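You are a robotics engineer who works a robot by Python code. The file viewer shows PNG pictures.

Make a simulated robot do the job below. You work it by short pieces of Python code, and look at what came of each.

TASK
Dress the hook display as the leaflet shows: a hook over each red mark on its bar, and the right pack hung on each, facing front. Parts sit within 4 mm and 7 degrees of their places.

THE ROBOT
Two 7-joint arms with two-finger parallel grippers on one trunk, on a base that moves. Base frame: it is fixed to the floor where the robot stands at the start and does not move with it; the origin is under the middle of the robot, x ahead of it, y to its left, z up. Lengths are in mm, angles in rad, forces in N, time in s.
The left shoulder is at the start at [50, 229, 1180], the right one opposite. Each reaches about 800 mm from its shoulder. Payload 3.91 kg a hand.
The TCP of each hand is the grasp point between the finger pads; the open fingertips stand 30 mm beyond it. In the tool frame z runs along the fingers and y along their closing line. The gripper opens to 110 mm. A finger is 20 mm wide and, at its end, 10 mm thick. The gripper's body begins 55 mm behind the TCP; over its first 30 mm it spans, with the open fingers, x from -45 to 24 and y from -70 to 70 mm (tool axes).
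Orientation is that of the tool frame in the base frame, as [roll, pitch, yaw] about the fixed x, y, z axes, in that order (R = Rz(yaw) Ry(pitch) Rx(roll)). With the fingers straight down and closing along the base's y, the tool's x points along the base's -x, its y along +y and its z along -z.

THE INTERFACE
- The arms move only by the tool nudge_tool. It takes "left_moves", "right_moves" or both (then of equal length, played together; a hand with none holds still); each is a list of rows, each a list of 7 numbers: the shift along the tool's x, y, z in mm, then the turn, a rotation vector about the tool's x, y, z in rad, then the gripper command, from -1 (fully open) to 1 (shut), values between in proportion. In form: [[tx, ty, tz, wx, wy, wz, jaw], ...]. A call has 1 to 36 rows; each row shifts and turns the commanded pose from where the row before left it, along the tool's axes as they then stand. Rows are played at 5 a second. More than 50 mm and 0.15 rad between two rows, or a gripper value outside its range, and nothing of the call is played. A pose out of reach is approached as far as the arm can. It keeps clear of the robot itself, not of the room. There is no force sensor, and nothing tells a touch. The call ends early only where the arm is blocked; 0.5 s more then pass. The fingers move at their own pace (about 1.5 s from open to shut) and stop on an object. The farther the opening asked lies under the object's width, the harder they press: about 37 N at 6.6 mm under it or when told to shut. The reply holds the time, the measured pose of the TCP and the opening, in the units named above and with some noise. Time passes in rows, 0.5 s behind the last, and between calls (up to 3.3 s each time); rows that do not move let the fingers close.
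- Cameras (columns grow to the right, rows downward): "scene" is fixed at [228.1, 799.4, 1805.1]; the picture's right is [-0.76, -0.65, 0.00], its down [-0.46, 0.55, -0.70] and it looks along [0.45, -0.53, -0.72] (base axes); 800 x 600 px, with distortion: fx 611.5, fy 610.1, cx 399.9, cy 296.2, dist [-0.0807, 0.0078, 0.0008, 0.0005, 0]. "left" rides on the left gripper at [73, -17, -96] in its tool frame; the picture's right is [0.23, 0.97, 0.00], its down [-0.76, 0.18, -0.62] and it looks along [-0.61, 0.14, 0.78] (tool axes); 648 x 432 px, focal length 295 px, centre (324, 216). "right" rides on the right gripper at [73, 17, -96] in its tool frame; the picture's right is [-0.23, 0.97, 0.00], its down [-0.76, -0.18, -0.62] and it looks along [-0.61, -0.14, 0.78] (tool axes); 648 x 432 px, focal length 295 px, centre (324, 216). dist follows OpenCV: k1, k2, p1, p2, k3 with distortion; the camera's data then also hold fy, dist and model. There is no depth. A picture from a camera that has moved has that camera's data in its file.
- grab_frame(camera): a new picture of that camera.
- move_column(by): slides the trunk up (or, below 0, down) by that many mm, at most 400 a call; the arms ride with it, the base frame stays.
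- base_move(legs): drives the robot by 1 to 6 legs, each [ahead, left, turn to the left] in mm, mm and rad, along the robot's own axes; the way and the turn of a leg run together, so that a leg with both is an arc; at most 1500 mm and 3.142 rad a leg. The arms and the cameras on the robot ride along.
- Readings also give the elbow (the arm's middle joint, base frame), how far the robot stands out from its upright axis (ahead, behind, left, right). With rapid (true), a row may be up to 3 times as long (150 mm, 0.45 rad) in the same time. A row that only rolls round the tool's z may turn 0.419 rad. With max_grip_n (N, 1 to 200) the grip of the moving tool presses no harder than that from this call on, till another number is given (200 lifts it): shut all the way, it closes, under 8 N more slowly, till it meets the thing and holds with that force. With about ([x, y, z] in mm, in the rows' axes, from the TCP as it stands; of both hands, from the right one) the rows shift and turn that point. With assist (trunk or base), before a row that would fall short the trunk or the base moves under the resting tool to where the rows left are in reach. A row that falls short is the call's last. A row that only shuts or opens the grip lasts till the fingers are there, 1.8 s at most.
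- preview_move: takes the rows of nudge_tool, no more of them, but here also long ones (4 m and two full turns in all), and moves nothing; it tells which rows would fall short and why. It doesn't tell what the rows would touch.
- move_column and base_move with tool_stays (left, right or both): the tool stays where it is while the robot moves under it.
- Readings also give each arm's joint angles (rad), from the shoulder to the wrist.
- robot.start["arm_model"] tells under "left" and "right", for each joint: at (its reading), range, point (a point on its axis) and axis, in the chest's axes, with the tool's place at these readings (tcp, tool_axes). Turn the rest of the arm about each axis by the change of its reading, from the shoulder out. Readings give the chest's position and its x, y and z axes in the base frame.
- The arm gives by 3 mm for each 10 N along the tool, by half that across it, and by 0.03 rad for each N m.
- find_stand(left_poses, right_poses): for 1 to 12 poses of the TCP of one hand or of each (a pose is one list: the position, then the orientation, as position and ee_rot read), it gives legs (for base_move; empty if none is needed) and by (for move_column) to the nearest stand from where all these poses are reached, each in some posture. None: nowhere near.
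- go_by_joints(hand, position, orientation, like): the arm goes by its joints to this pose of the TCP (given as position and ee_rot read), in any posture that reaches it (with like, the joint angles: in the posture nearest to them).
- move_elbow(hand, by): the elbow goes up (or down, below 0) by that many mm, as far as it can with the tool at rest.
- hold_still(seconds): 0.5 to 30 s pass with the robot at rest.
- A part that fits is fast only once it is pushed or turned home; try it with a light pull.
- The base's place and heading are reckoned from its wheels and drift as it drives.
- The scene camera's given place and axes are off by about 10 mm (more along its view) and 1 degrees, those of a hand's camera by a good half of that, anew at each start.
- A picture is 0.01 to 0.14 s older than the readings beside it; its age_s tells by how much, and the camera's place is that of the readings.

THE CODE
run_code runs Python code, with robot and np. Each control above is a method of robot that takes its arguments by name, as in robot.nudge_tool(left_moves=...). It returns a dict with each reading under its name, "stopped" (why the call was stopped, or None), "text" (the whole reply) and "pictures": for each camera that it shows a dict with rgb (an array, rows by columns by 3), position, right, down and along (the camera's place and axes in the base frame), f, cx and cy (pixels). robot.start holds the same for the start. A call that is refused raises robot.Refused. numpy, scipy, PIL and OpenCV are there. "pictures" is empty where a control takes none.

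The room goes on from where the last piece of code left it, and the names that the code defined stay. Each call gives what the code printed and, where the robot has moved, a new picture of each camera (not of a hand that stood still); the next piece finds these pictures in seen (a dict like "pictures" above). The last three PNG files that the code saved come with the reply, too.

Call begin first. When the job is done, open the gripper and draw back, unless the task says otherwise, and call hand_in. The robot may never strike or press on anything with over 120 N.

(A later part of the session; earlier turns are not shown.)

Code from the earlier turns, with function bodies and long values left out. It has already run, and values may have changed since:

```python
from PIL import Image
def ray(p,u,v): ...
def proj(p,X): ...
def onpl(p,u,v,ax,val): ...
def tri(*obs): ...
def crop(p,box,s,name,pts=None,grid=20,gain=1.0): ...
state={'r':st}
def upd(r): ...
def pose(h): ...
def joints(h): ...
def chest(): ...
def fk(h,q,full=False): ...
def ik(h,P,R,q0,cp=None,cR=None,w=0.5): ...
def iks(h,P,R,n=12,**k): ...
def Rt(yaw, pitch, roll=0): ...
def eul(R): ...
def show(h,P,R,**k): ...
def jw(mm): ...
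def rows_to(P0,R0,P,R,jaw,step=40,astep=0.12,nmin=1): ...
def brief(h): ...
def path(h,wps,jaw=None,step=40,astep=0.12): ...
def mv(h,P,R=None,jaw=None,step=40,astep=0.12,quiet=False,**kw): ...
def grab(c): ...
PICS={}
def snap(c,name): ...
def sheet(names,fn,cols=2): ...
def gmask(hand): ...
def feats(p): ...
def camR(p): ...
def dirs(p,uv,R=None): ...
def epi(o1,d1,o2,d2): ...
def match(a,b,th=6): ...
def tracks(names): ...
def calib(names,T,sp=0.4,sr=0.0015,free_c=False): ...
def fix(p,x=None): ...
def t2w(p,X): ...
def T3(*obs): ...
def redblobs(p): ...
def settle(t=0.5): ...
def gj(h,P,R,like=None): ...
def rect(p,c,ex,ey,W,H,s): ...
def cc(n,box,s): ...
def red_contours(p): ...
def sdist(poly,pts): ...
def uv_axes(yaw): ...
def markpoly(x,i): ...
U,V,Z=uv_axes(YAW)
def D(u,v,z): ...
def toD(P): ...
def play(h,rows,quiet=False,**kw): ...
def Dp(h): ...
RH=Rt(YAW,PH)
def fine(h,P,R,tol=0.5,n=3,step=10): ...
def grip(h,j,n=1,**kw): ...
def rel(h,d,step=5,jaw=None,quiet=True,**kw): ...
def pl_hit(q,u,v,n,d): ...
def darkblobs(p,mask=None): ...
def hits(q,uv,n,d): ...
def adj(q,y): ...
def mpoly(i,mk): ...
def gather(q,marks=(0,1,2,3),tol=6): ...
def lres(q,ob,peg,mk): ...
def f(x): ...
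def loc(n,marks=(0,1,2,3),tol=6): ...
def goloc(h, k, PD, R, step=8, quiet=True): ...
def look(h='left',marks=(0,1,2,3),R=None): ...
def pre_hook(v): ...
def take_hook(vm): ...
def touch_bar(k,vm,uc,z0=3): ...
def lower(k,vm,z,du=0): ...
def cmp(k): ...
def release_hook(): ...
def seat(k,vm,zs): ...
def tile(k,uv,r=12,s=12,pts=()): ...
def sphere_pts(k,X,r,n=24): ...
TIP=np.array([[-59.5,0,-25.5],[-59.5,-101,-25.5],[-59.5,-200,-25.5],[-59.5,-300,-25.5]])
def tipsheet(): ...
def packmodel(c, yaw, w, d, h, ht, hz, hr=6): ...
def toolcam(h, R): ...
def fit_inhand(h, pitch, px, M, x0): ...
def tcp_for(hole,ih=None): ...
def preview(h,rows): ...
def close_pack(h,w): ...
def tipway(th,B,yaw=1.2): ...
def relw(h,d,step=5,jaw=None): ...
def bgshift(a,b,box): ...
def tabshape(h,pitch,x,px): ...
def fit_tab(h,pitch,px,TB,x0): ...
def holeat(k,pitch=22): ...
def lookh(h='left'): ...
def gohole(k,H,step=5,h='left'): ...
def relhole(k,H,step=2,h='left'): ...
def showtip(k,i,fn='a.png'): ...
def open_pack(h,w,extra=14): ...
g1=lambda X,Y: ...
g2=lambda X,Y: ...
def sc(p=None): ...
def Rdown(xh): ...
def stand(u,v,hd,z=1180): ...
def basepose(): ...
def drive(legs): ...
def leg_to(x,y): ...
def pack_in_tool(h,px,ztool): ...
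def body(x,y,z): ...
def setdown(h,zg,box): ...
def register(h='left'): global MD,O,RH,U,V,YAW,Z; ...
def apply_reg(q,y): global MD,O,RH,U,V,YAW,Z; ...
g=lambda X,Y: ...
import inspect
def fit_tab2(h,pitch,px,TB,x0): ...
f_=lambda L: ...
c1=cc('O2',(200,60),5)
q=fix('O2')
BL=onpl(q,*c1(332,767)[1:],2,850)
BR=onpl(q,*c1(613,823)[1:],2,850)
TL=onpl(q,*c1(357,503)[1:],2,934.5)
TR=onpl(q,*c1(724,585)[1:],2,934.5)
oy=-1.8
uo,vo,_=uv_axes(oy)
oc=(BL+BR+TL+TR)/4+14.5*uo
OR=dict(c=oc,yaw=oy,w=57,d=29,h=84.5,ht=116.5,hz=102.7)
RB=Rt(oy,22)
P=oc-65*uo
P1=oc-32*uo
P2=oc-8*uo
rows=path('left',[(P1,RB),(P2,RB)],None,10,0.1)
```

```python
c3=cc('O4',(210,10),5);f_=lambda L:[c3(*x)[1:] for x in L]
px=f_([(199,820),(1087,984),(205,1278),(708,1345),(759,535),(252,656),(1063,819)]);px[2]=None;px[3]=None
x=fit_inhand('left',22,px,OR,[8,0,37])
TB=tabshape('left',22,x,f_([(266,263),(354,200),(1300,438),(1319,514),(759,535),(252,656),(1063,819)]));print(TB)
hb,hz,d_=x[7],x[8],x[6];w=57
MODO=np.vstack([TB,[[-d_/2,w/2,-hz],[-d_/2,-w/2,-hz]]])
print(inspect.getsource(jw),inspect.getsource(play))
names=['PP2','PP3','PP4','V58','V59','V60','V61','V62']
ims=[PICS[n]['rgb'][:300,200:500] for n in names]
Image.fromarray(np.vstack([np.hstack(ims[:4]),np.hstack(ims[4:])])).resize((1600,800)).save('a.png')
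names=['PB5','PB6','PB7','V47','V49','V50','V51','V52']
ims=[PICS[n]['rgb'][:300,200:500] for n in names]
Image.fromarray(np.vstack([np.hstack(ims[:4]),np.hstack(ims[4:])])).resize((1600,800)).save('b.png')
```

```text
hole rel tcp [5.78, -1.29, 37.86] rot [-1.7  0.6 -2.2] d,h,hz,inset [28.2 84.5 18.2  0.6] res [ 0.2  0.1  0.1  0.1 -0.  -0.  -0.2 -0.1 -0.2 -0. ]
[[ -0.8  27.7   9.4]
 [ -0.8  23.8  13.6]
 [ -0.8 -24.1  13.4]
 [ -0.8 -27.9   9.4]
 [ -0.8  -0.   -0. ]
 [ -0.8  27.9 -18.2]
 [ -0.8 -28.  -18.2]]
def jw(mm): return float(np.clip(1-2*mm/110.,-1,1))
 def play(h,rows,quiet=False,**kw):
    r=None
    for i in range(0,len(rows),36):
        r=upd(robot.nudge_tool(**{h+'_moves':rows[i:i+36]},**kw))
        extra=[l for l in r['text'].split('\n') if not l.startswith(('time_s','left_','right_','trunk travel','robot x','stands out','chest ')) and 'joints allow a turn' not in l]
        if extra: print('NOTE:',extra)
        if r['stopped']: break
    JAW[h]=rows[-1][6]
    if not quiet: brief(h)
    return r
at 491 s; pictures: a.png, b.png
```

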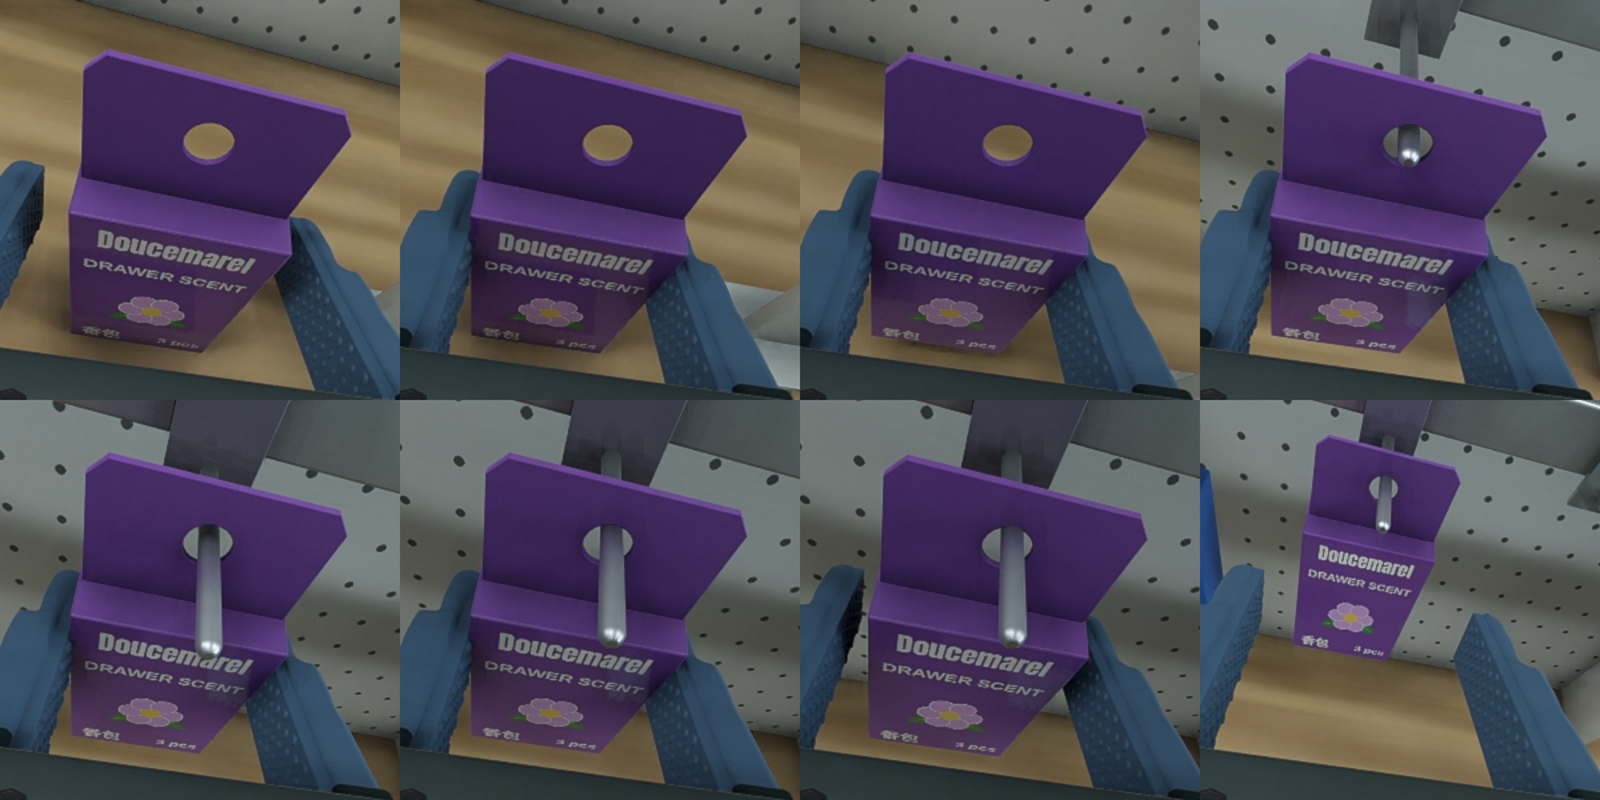

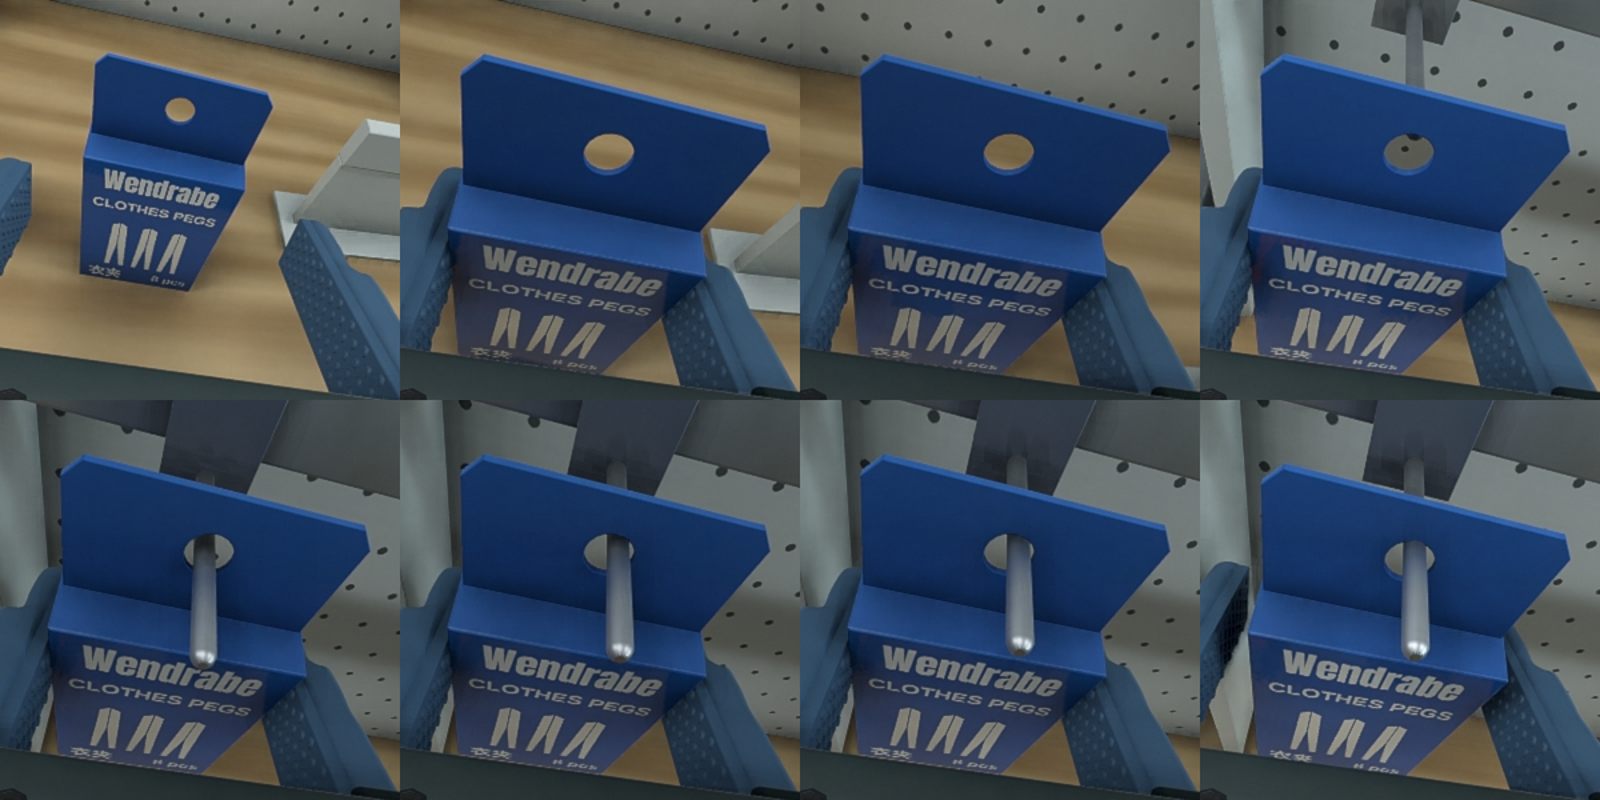

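```python
relw('left',-1.8*uo-1.3*vo+np.array([0,0,0.3]),step=2)
snap('left','O5')
ws=[80,76,72,68,64,60.5,60.5,57.2,57.2,57.2,54,54,54,54]
play('left',[[0,0,0,0,0,0,jw(w_)] for w_ in ws])
snap('left','O6')
relw('left',[0,0,8],step=3)
snap('left','O7')
settle(6)
snap('left','O8');print(state['r']['left_opening'])
ims=[PICS[n]['rgb'][20:290,210:500] for n in ['O5','O6','O7','O8']]
Image.fromarray(np.vstack([np.hstack(ims[:2]),np.hstack(ims[2:])])).resize((1450,1350)).save('b.png')
crop(PICS['O8'],(210,10,500,280),5,'a.png',gain=1.2)
```

```text
relw [-1.8 -1.2  0.3] -> [543.5 543.5 916.3] open 84.0 q7 -1.436
t 494.8 left P [542.4 542.6 917.1] z [0.924, -0.032, -0.381] y [-0.036, -0.999, -0.005] open 56.6 q [1.08, 1.16, -1.54, 1.63, -0.22, -0.32, -1.45] elb [107.5, 632.3, 1110.2] chest [0.8, 106.2, 1177.6]
relw [0, 0, 8] -> [544.  541.6 924.3] open 56.6 q7 -1.482
56.6
at 502 s; pictures: scene, left, b.png, a.png
```

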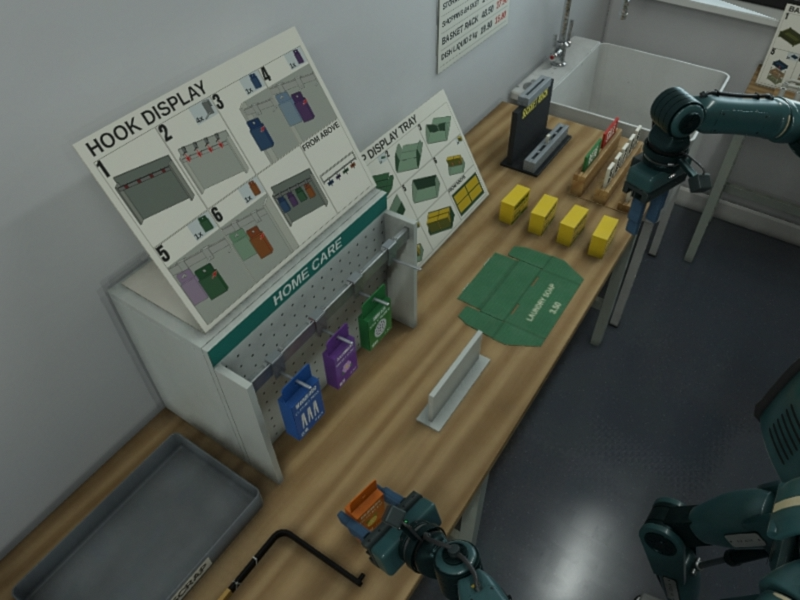

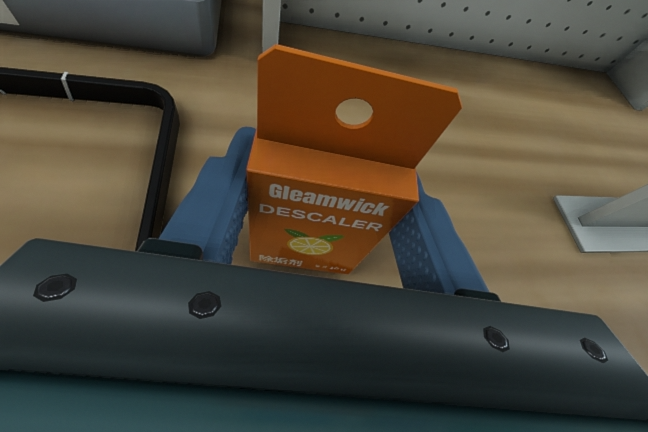

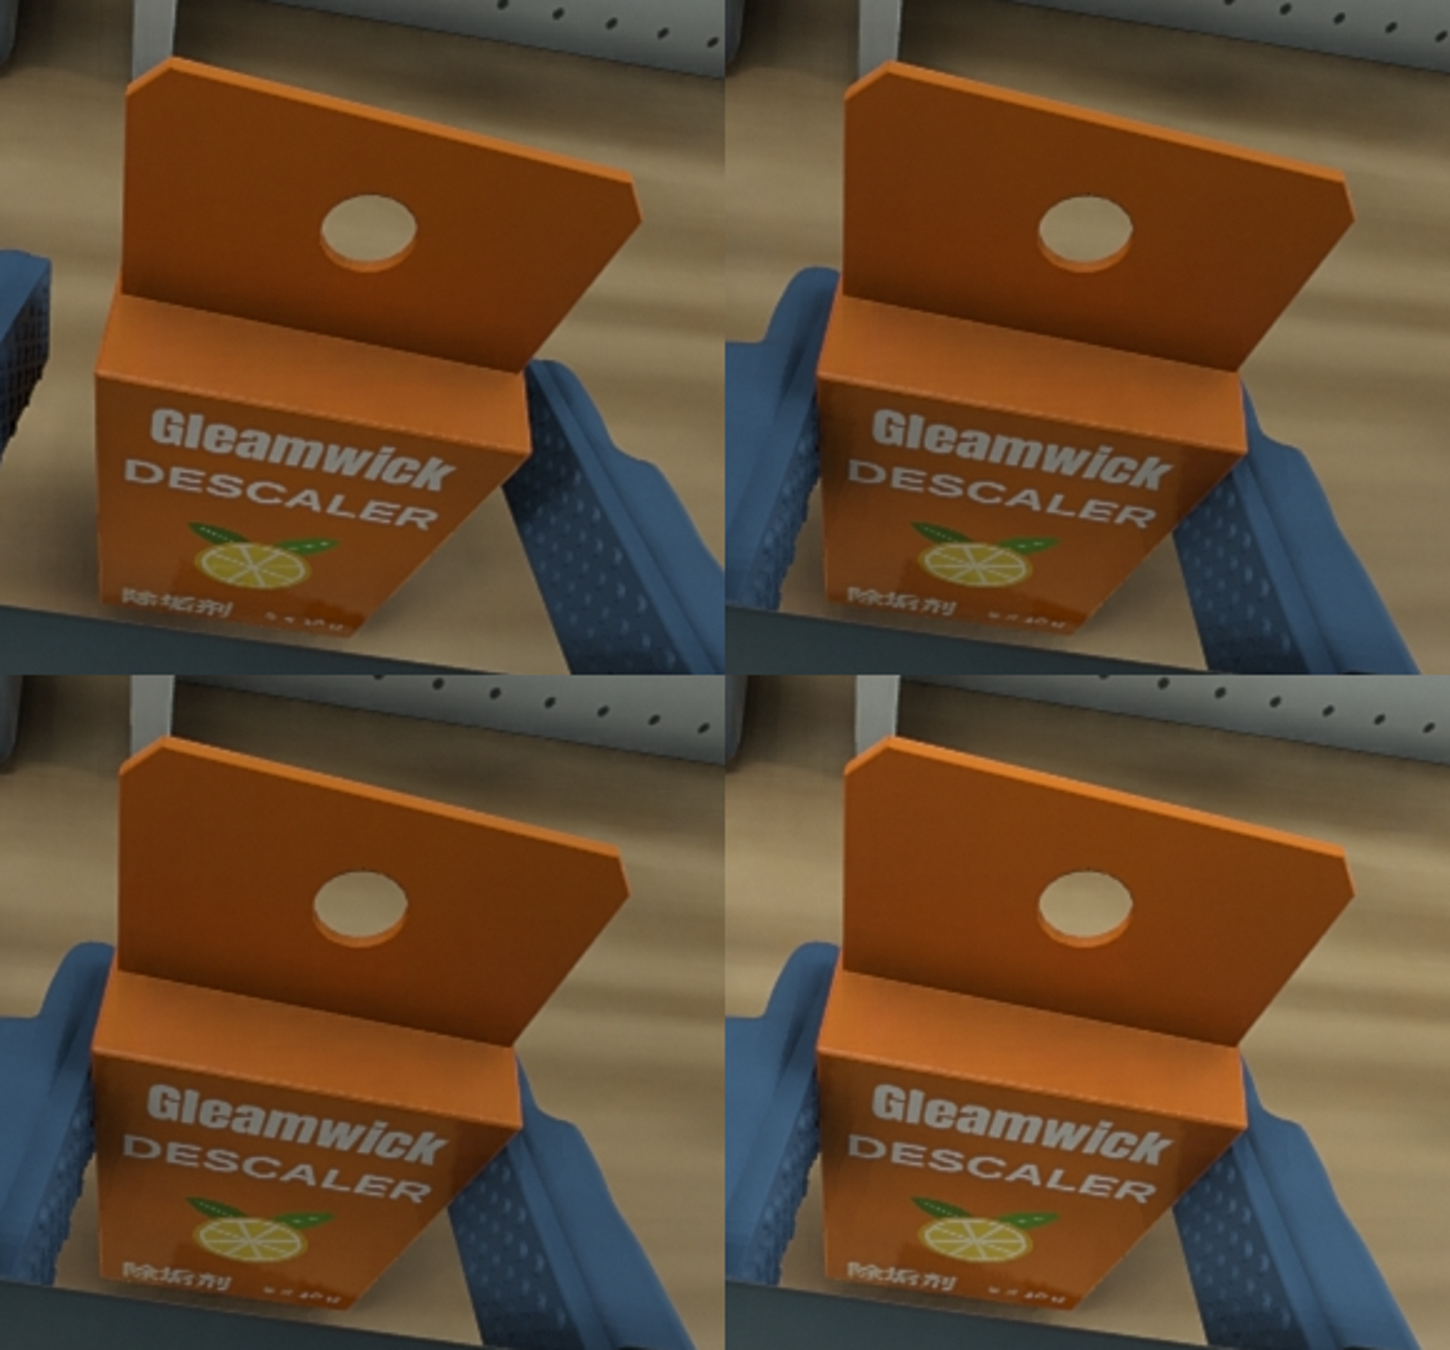

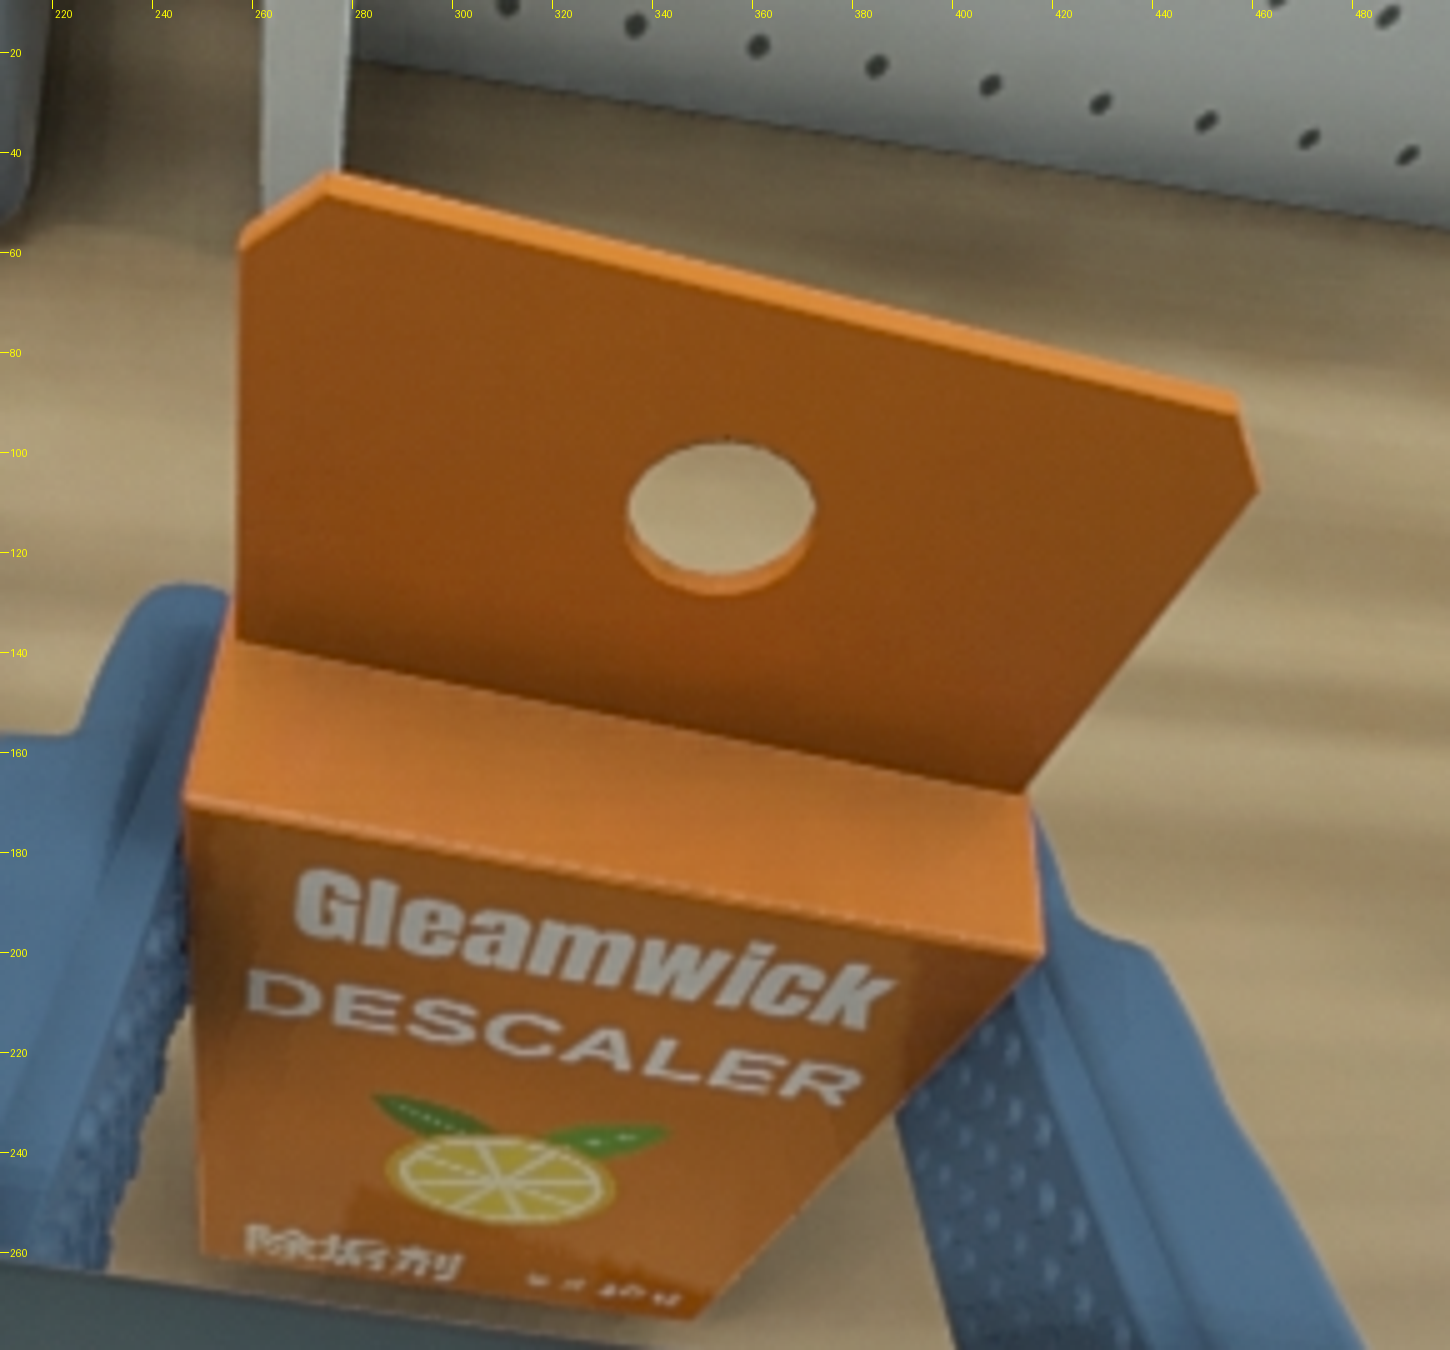

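```python
c5=cc('O8',(210,10),5);f_=lambda L:[c5(*x)[1:] for x in L]
IH=fit_tab2('left',22,f_([(240,252),(325,195),(1240,418),(1260,491),(721,517),(235,638),(1023,796),(182,797),(1045,953)]),MODO,[8,0,37])
vh=TIP[3][1]
print(Dp('left'))
rows=path('left',[(D(-140,-10,-192),RH),(D(-135,-70,-190),RH)],None,10,0.03)
preview('left',rows);play('left',rows)
snap('left','O9')
rows=path('left',[(D(-135,-90,-85),RH),(D(*tcp_for([-107,vh,-26.8])),RH),(D(*tcp_for([-30,vh,-32])),RH)],None,15,0.1)
preview('left',rows)
ims=[PICS[n]['rgb'][20:290,210:500] for n in ['O8','O9']]
Image.fromarray(np.hstack(ims)).resize((1450,675)).save('b.png')
```

```text
hole rel tcp [8.54, 0.47, 36.18] rot [-2.5 -1.6  3.2] scale 0.996 res [ 0.2  0.3 -0.2 -0.6 -0.3  0.1 -0.1  0.3  0.1 -0.1 -0.2  0.   0.1 -0.3  0.3  0.1  0.2  0.3]
[-188.6   45.  -194.7]
every row is in reach
t 505.2 left P [613.1 435.8 929.2] z [0.917, 0.127, -0.377] y [0.137, -0.991, 0.002] open 56.6 q [1.19, 0.79, -1.6, 1.56, -0.02, -0.77, -1.53] elb [204.6, 578.3, 1093.6] chest [0.6, 107.9, 1180.1]
every row is in reach
at 505 s; pictures: scene, left, b.png
```

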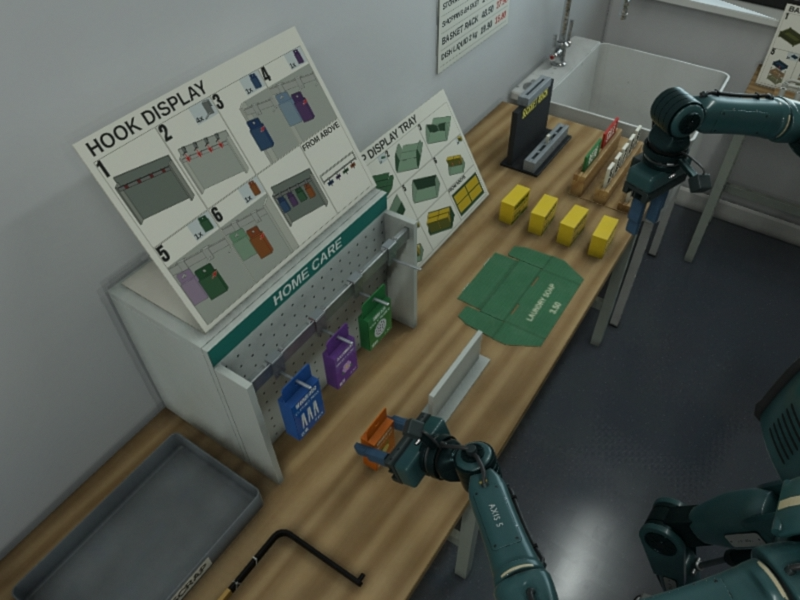

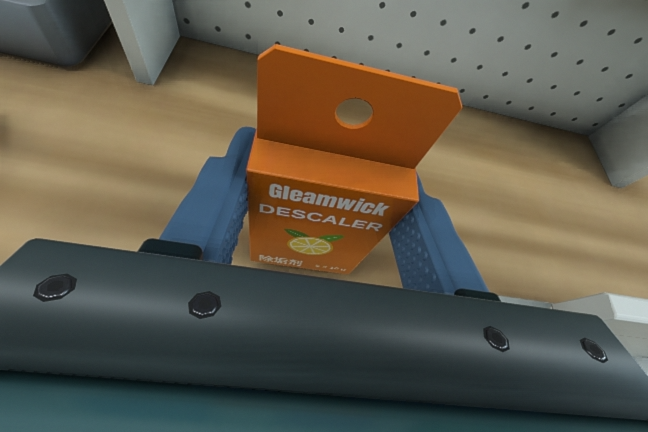

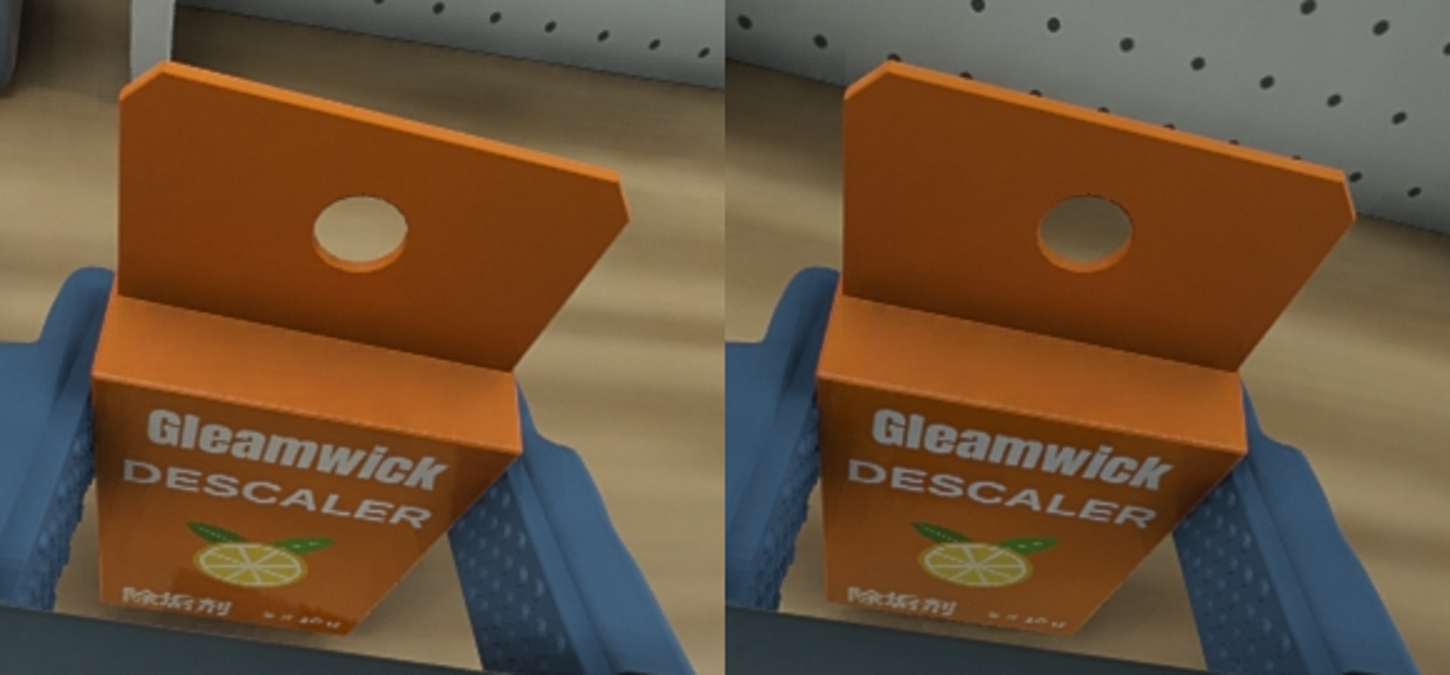

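```python
rows=path('left',[(D(-135,-80,-85),RH),(D(*tcp_for([-107,vh,-26.8])),RH)],None,12,0.1)
play('left',rows)
q,y=register()
k=lookh()
crop(k,(280,0,560,200),5,'a.png',pts=sphere_pts(k,D(*TIP[3]),2.3,12))
```

```text
t 511.2 left P [ 663.6  209.6 1057.1] z [0.922, 0.127, -0.365] y [0.138, -0.99, 0.004] open 56.6 q [1.46, 0.22, -1.57, 1.38, 0.29, -1.17, -1.68] elb [315.4, 429.8, 1140.2] chest [1.7, 106.6, 1177.0]
holes 30 med 0.13646089020666885 corr [ 1.8  0.9 -0.  -1.7 -1.9 -1.6]
loc holes 30 marks 0 med 0.13 corr [ 1.8  0.9 -0.1 -1.7 -2.1 -1.4] tcp [-113.47, -298.49, -61.53]
   rot err mrad [-1.2 10.7 -5.3] reading [-115.5 -300.3  -61.8]
   HOLE [-105.31, -297.82, -25.26]
at 511 s; pictures: scene, left, a.png
```

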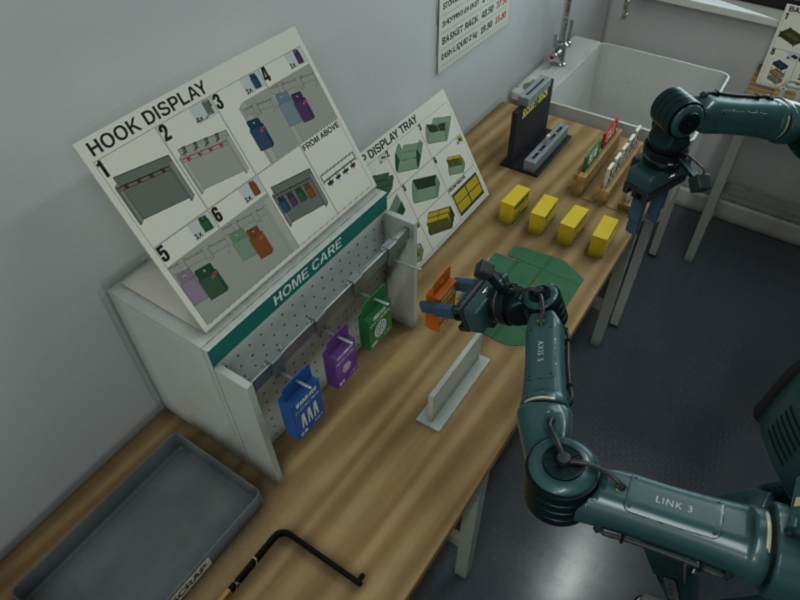

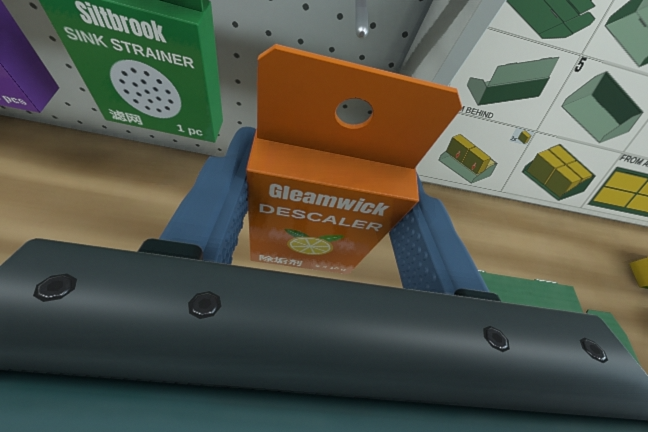

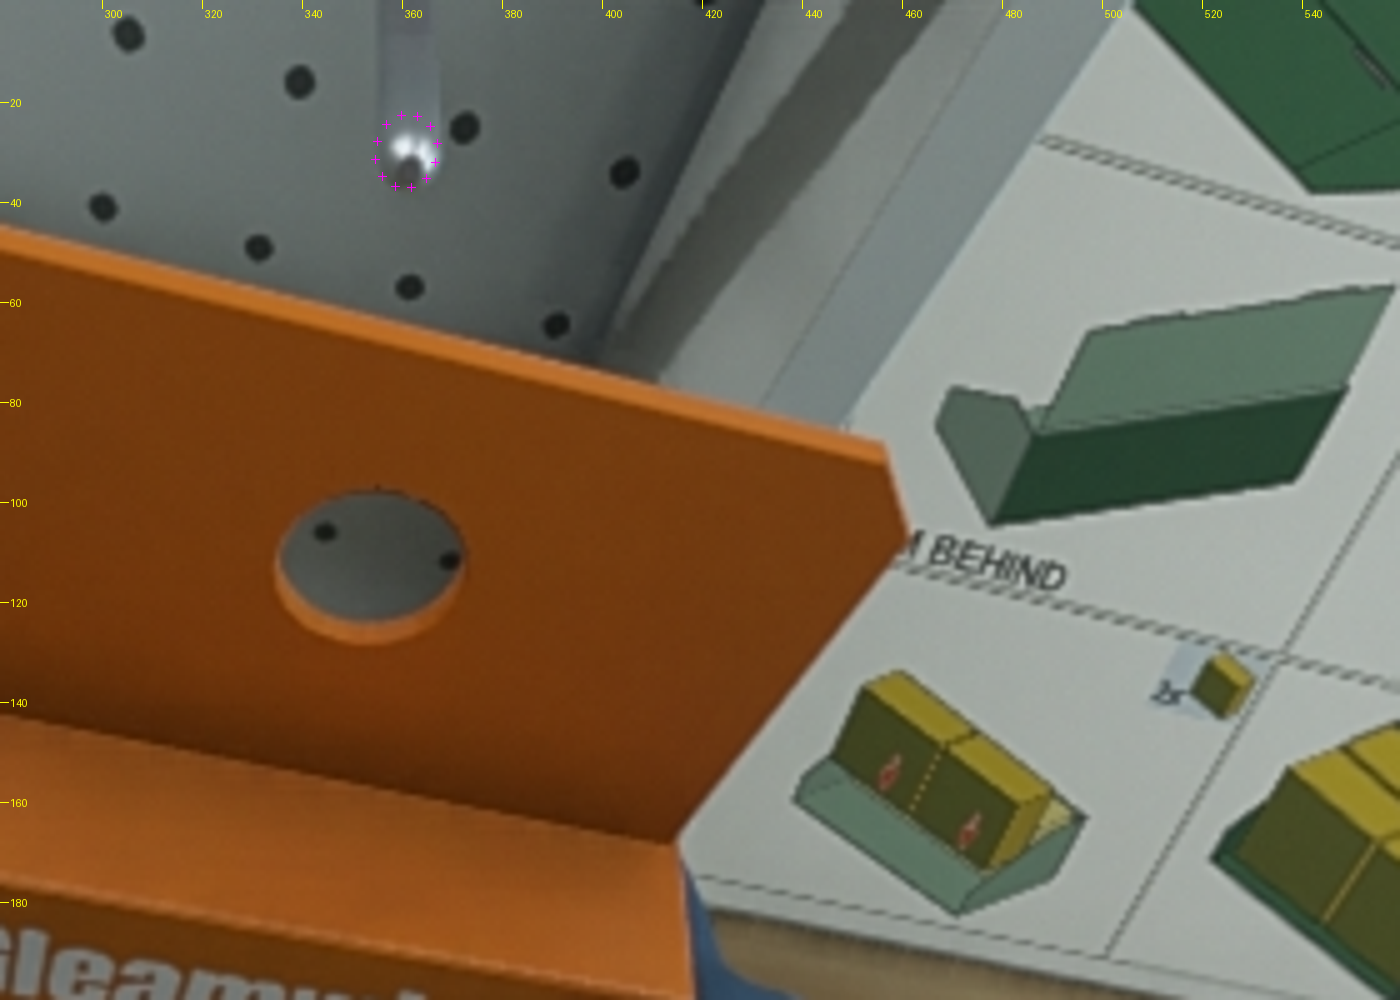

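```python
k=gohole(k,[-76,vh,-26.8],8)
k=relhole(k,[-66,vh,-26.8],3)
showtip(k,3);print(joints('left'))
```

```text
loc holes 16 marks 0 med 0.16 corr [ 1.9  1.4  0.6 -2.3 -1.3 -0.8] tcp [-84.73, -300.02, -63.09]
   rot err mrad [-0.4 -0.6 -3. ] reading [ -85.9 -301.9  -62.7]
   HOLE [-76.17, -299.44, -26.91]
rel [10.17, -0.36, 0.11] -> [ -76.5 -300.7  -62.4] open 56.6
loc holes 18 marks 0 med 0.13 corr [ 0.7  0.7 -0.1 -1.6 -0.3  0. ] tcp [-74.51, -299.77, -62.71]
   rot err mrad [-0.1 -2.2 -2.8] reading [ -76.5 -300.7  -62.4]
   HOLE [-65.89, -299.2, -26.55]
[ 1.5  0.1 -1.6  1.2  0.3 -1.  -1.8]
at 514 s; pictures: scene, left, a.png
```

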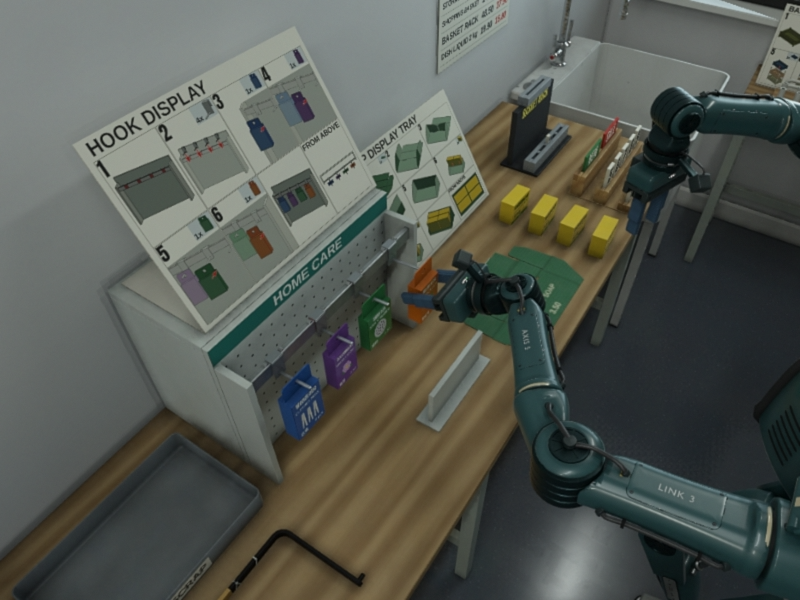

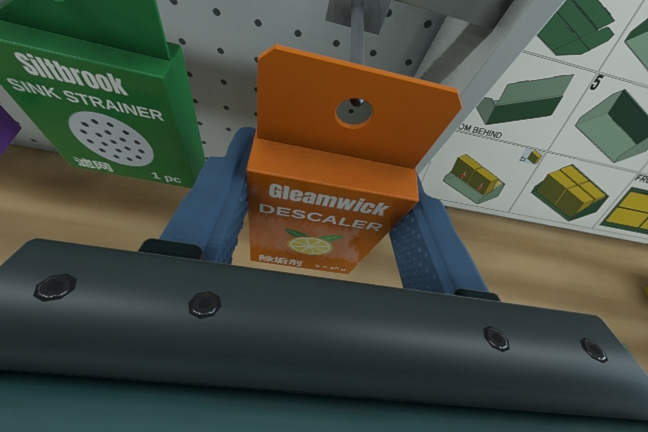

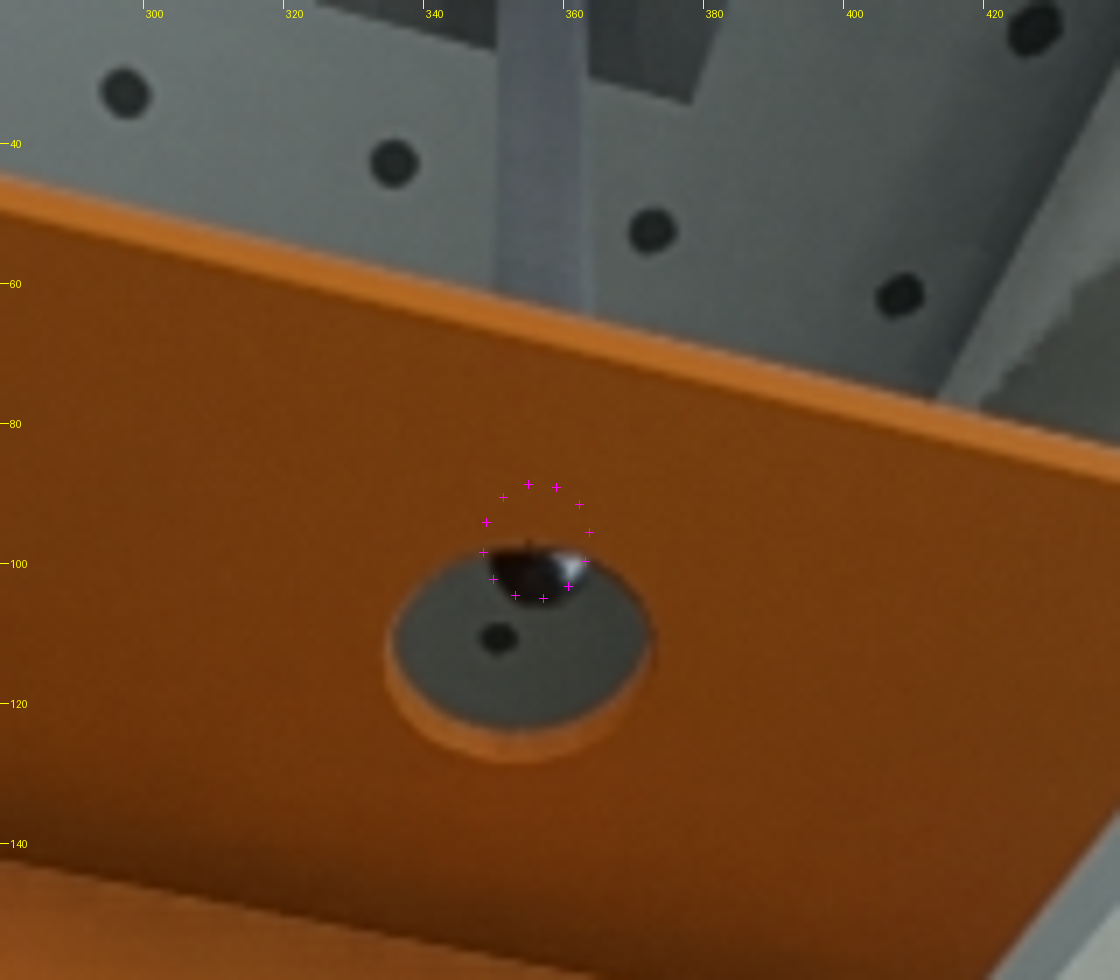

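```python
k=relhole(k,[-55,vh-0.1,-27.3],2)
showtip(k,3)
```

```text
rel [10.89, -0.7, -0.75] -> [ -65.  -302.8  -63.5] open 56.6
loc holes 20 marks 0 med 0.11 corr [ 1.5  1.5  0.3 -0.7 -1.2 -0.5] tcp [-63.61, -300.85, -63.66]
   rot err mrad [-0.8 -2.7 -3.4] reading [ -65.  -302.8  -63.5]
   HOLE [-54.97, -300.25, -27.5]
at 515 s; pictures: scene, left, a.png
```

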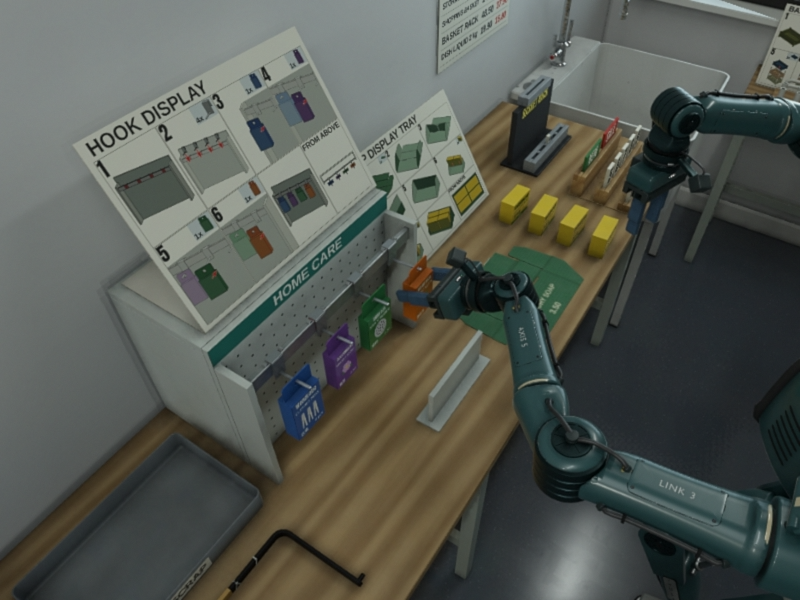

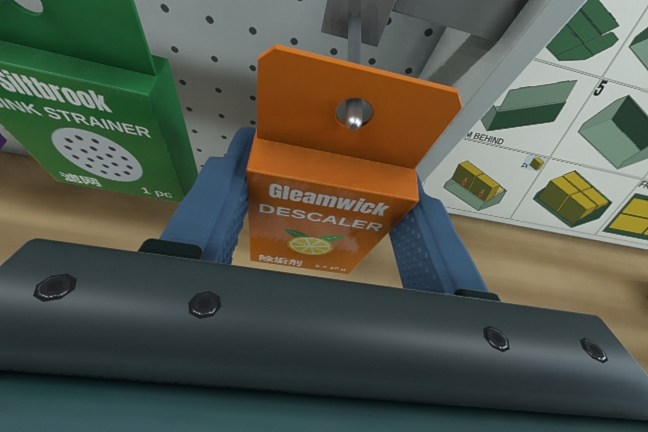

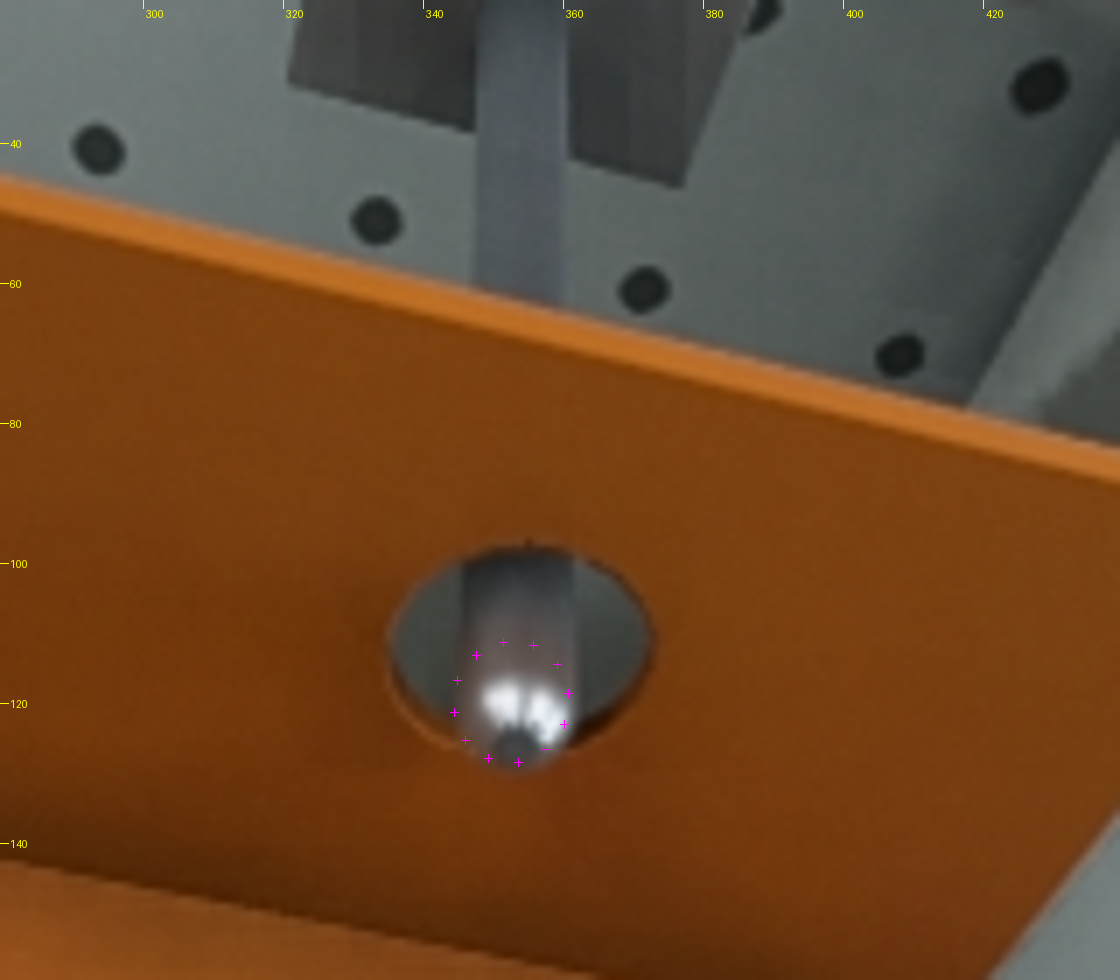

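```python
k=relhole(k,[-31.8,vh-0.2,-28.8],3)
showtip(k,3)
```

```text
rel [23.17, 0.25, -1.3] -> [ -41.7 -301.7  -63.7] open 56.6
loc holes 18 marks 0 med 0.34 corr [ 1.2  1.3  0.9 -1.6 -1.9  0.6] tcp [-40.85, -300.9, -64.45]
   rot err mrad [ 0.2 -2.  -4.3] reading [ -41.7 -301.7  -63.7]
   HOLE [-32.23, -300.28, -28.29]
at 517 s; pictures: scene, left, a.png
```

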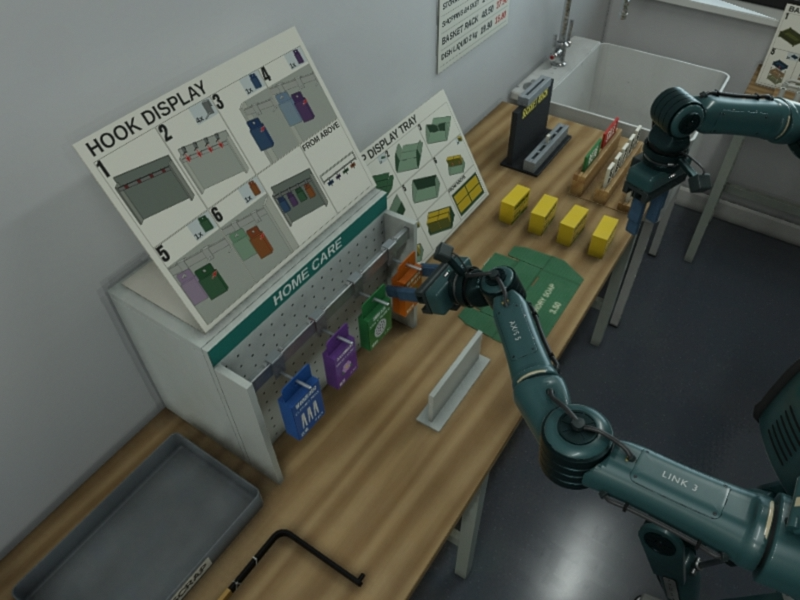

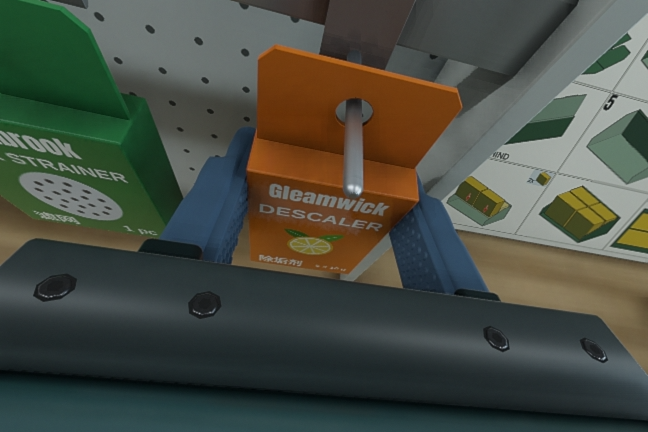

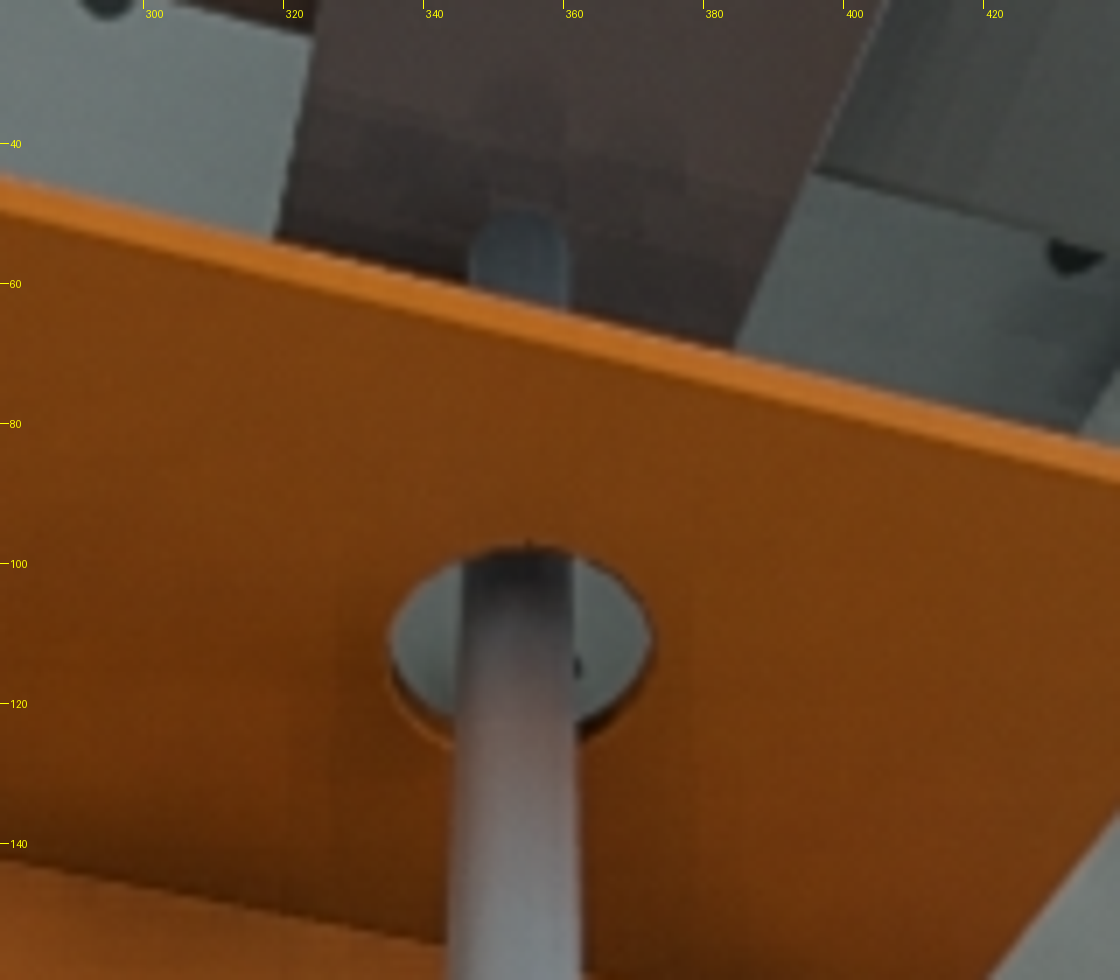

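```python
k=relhole(k,[-31.9,vh-0.3,-31.7],1.5)
showtip(k,3)
```

```text
rel [0.33, 0.18, -3.41] -> [ -42.8 -301.4  -68.4] open 56.6
loc holes 18 marks 0 med 0.12 corr [ 1.6  1.6 -0.6 -1.5 -0.3  0.3] tcp [-40.46, -300.88, -68.09]
   rot err mrad [-0.1 -1.4 -3.3] reading [ -42.8 -301.4  -68.4]
   HOLE [-31.87, -300.29, -31.92]
at 518 s; pictures: scene, left, a.png
```

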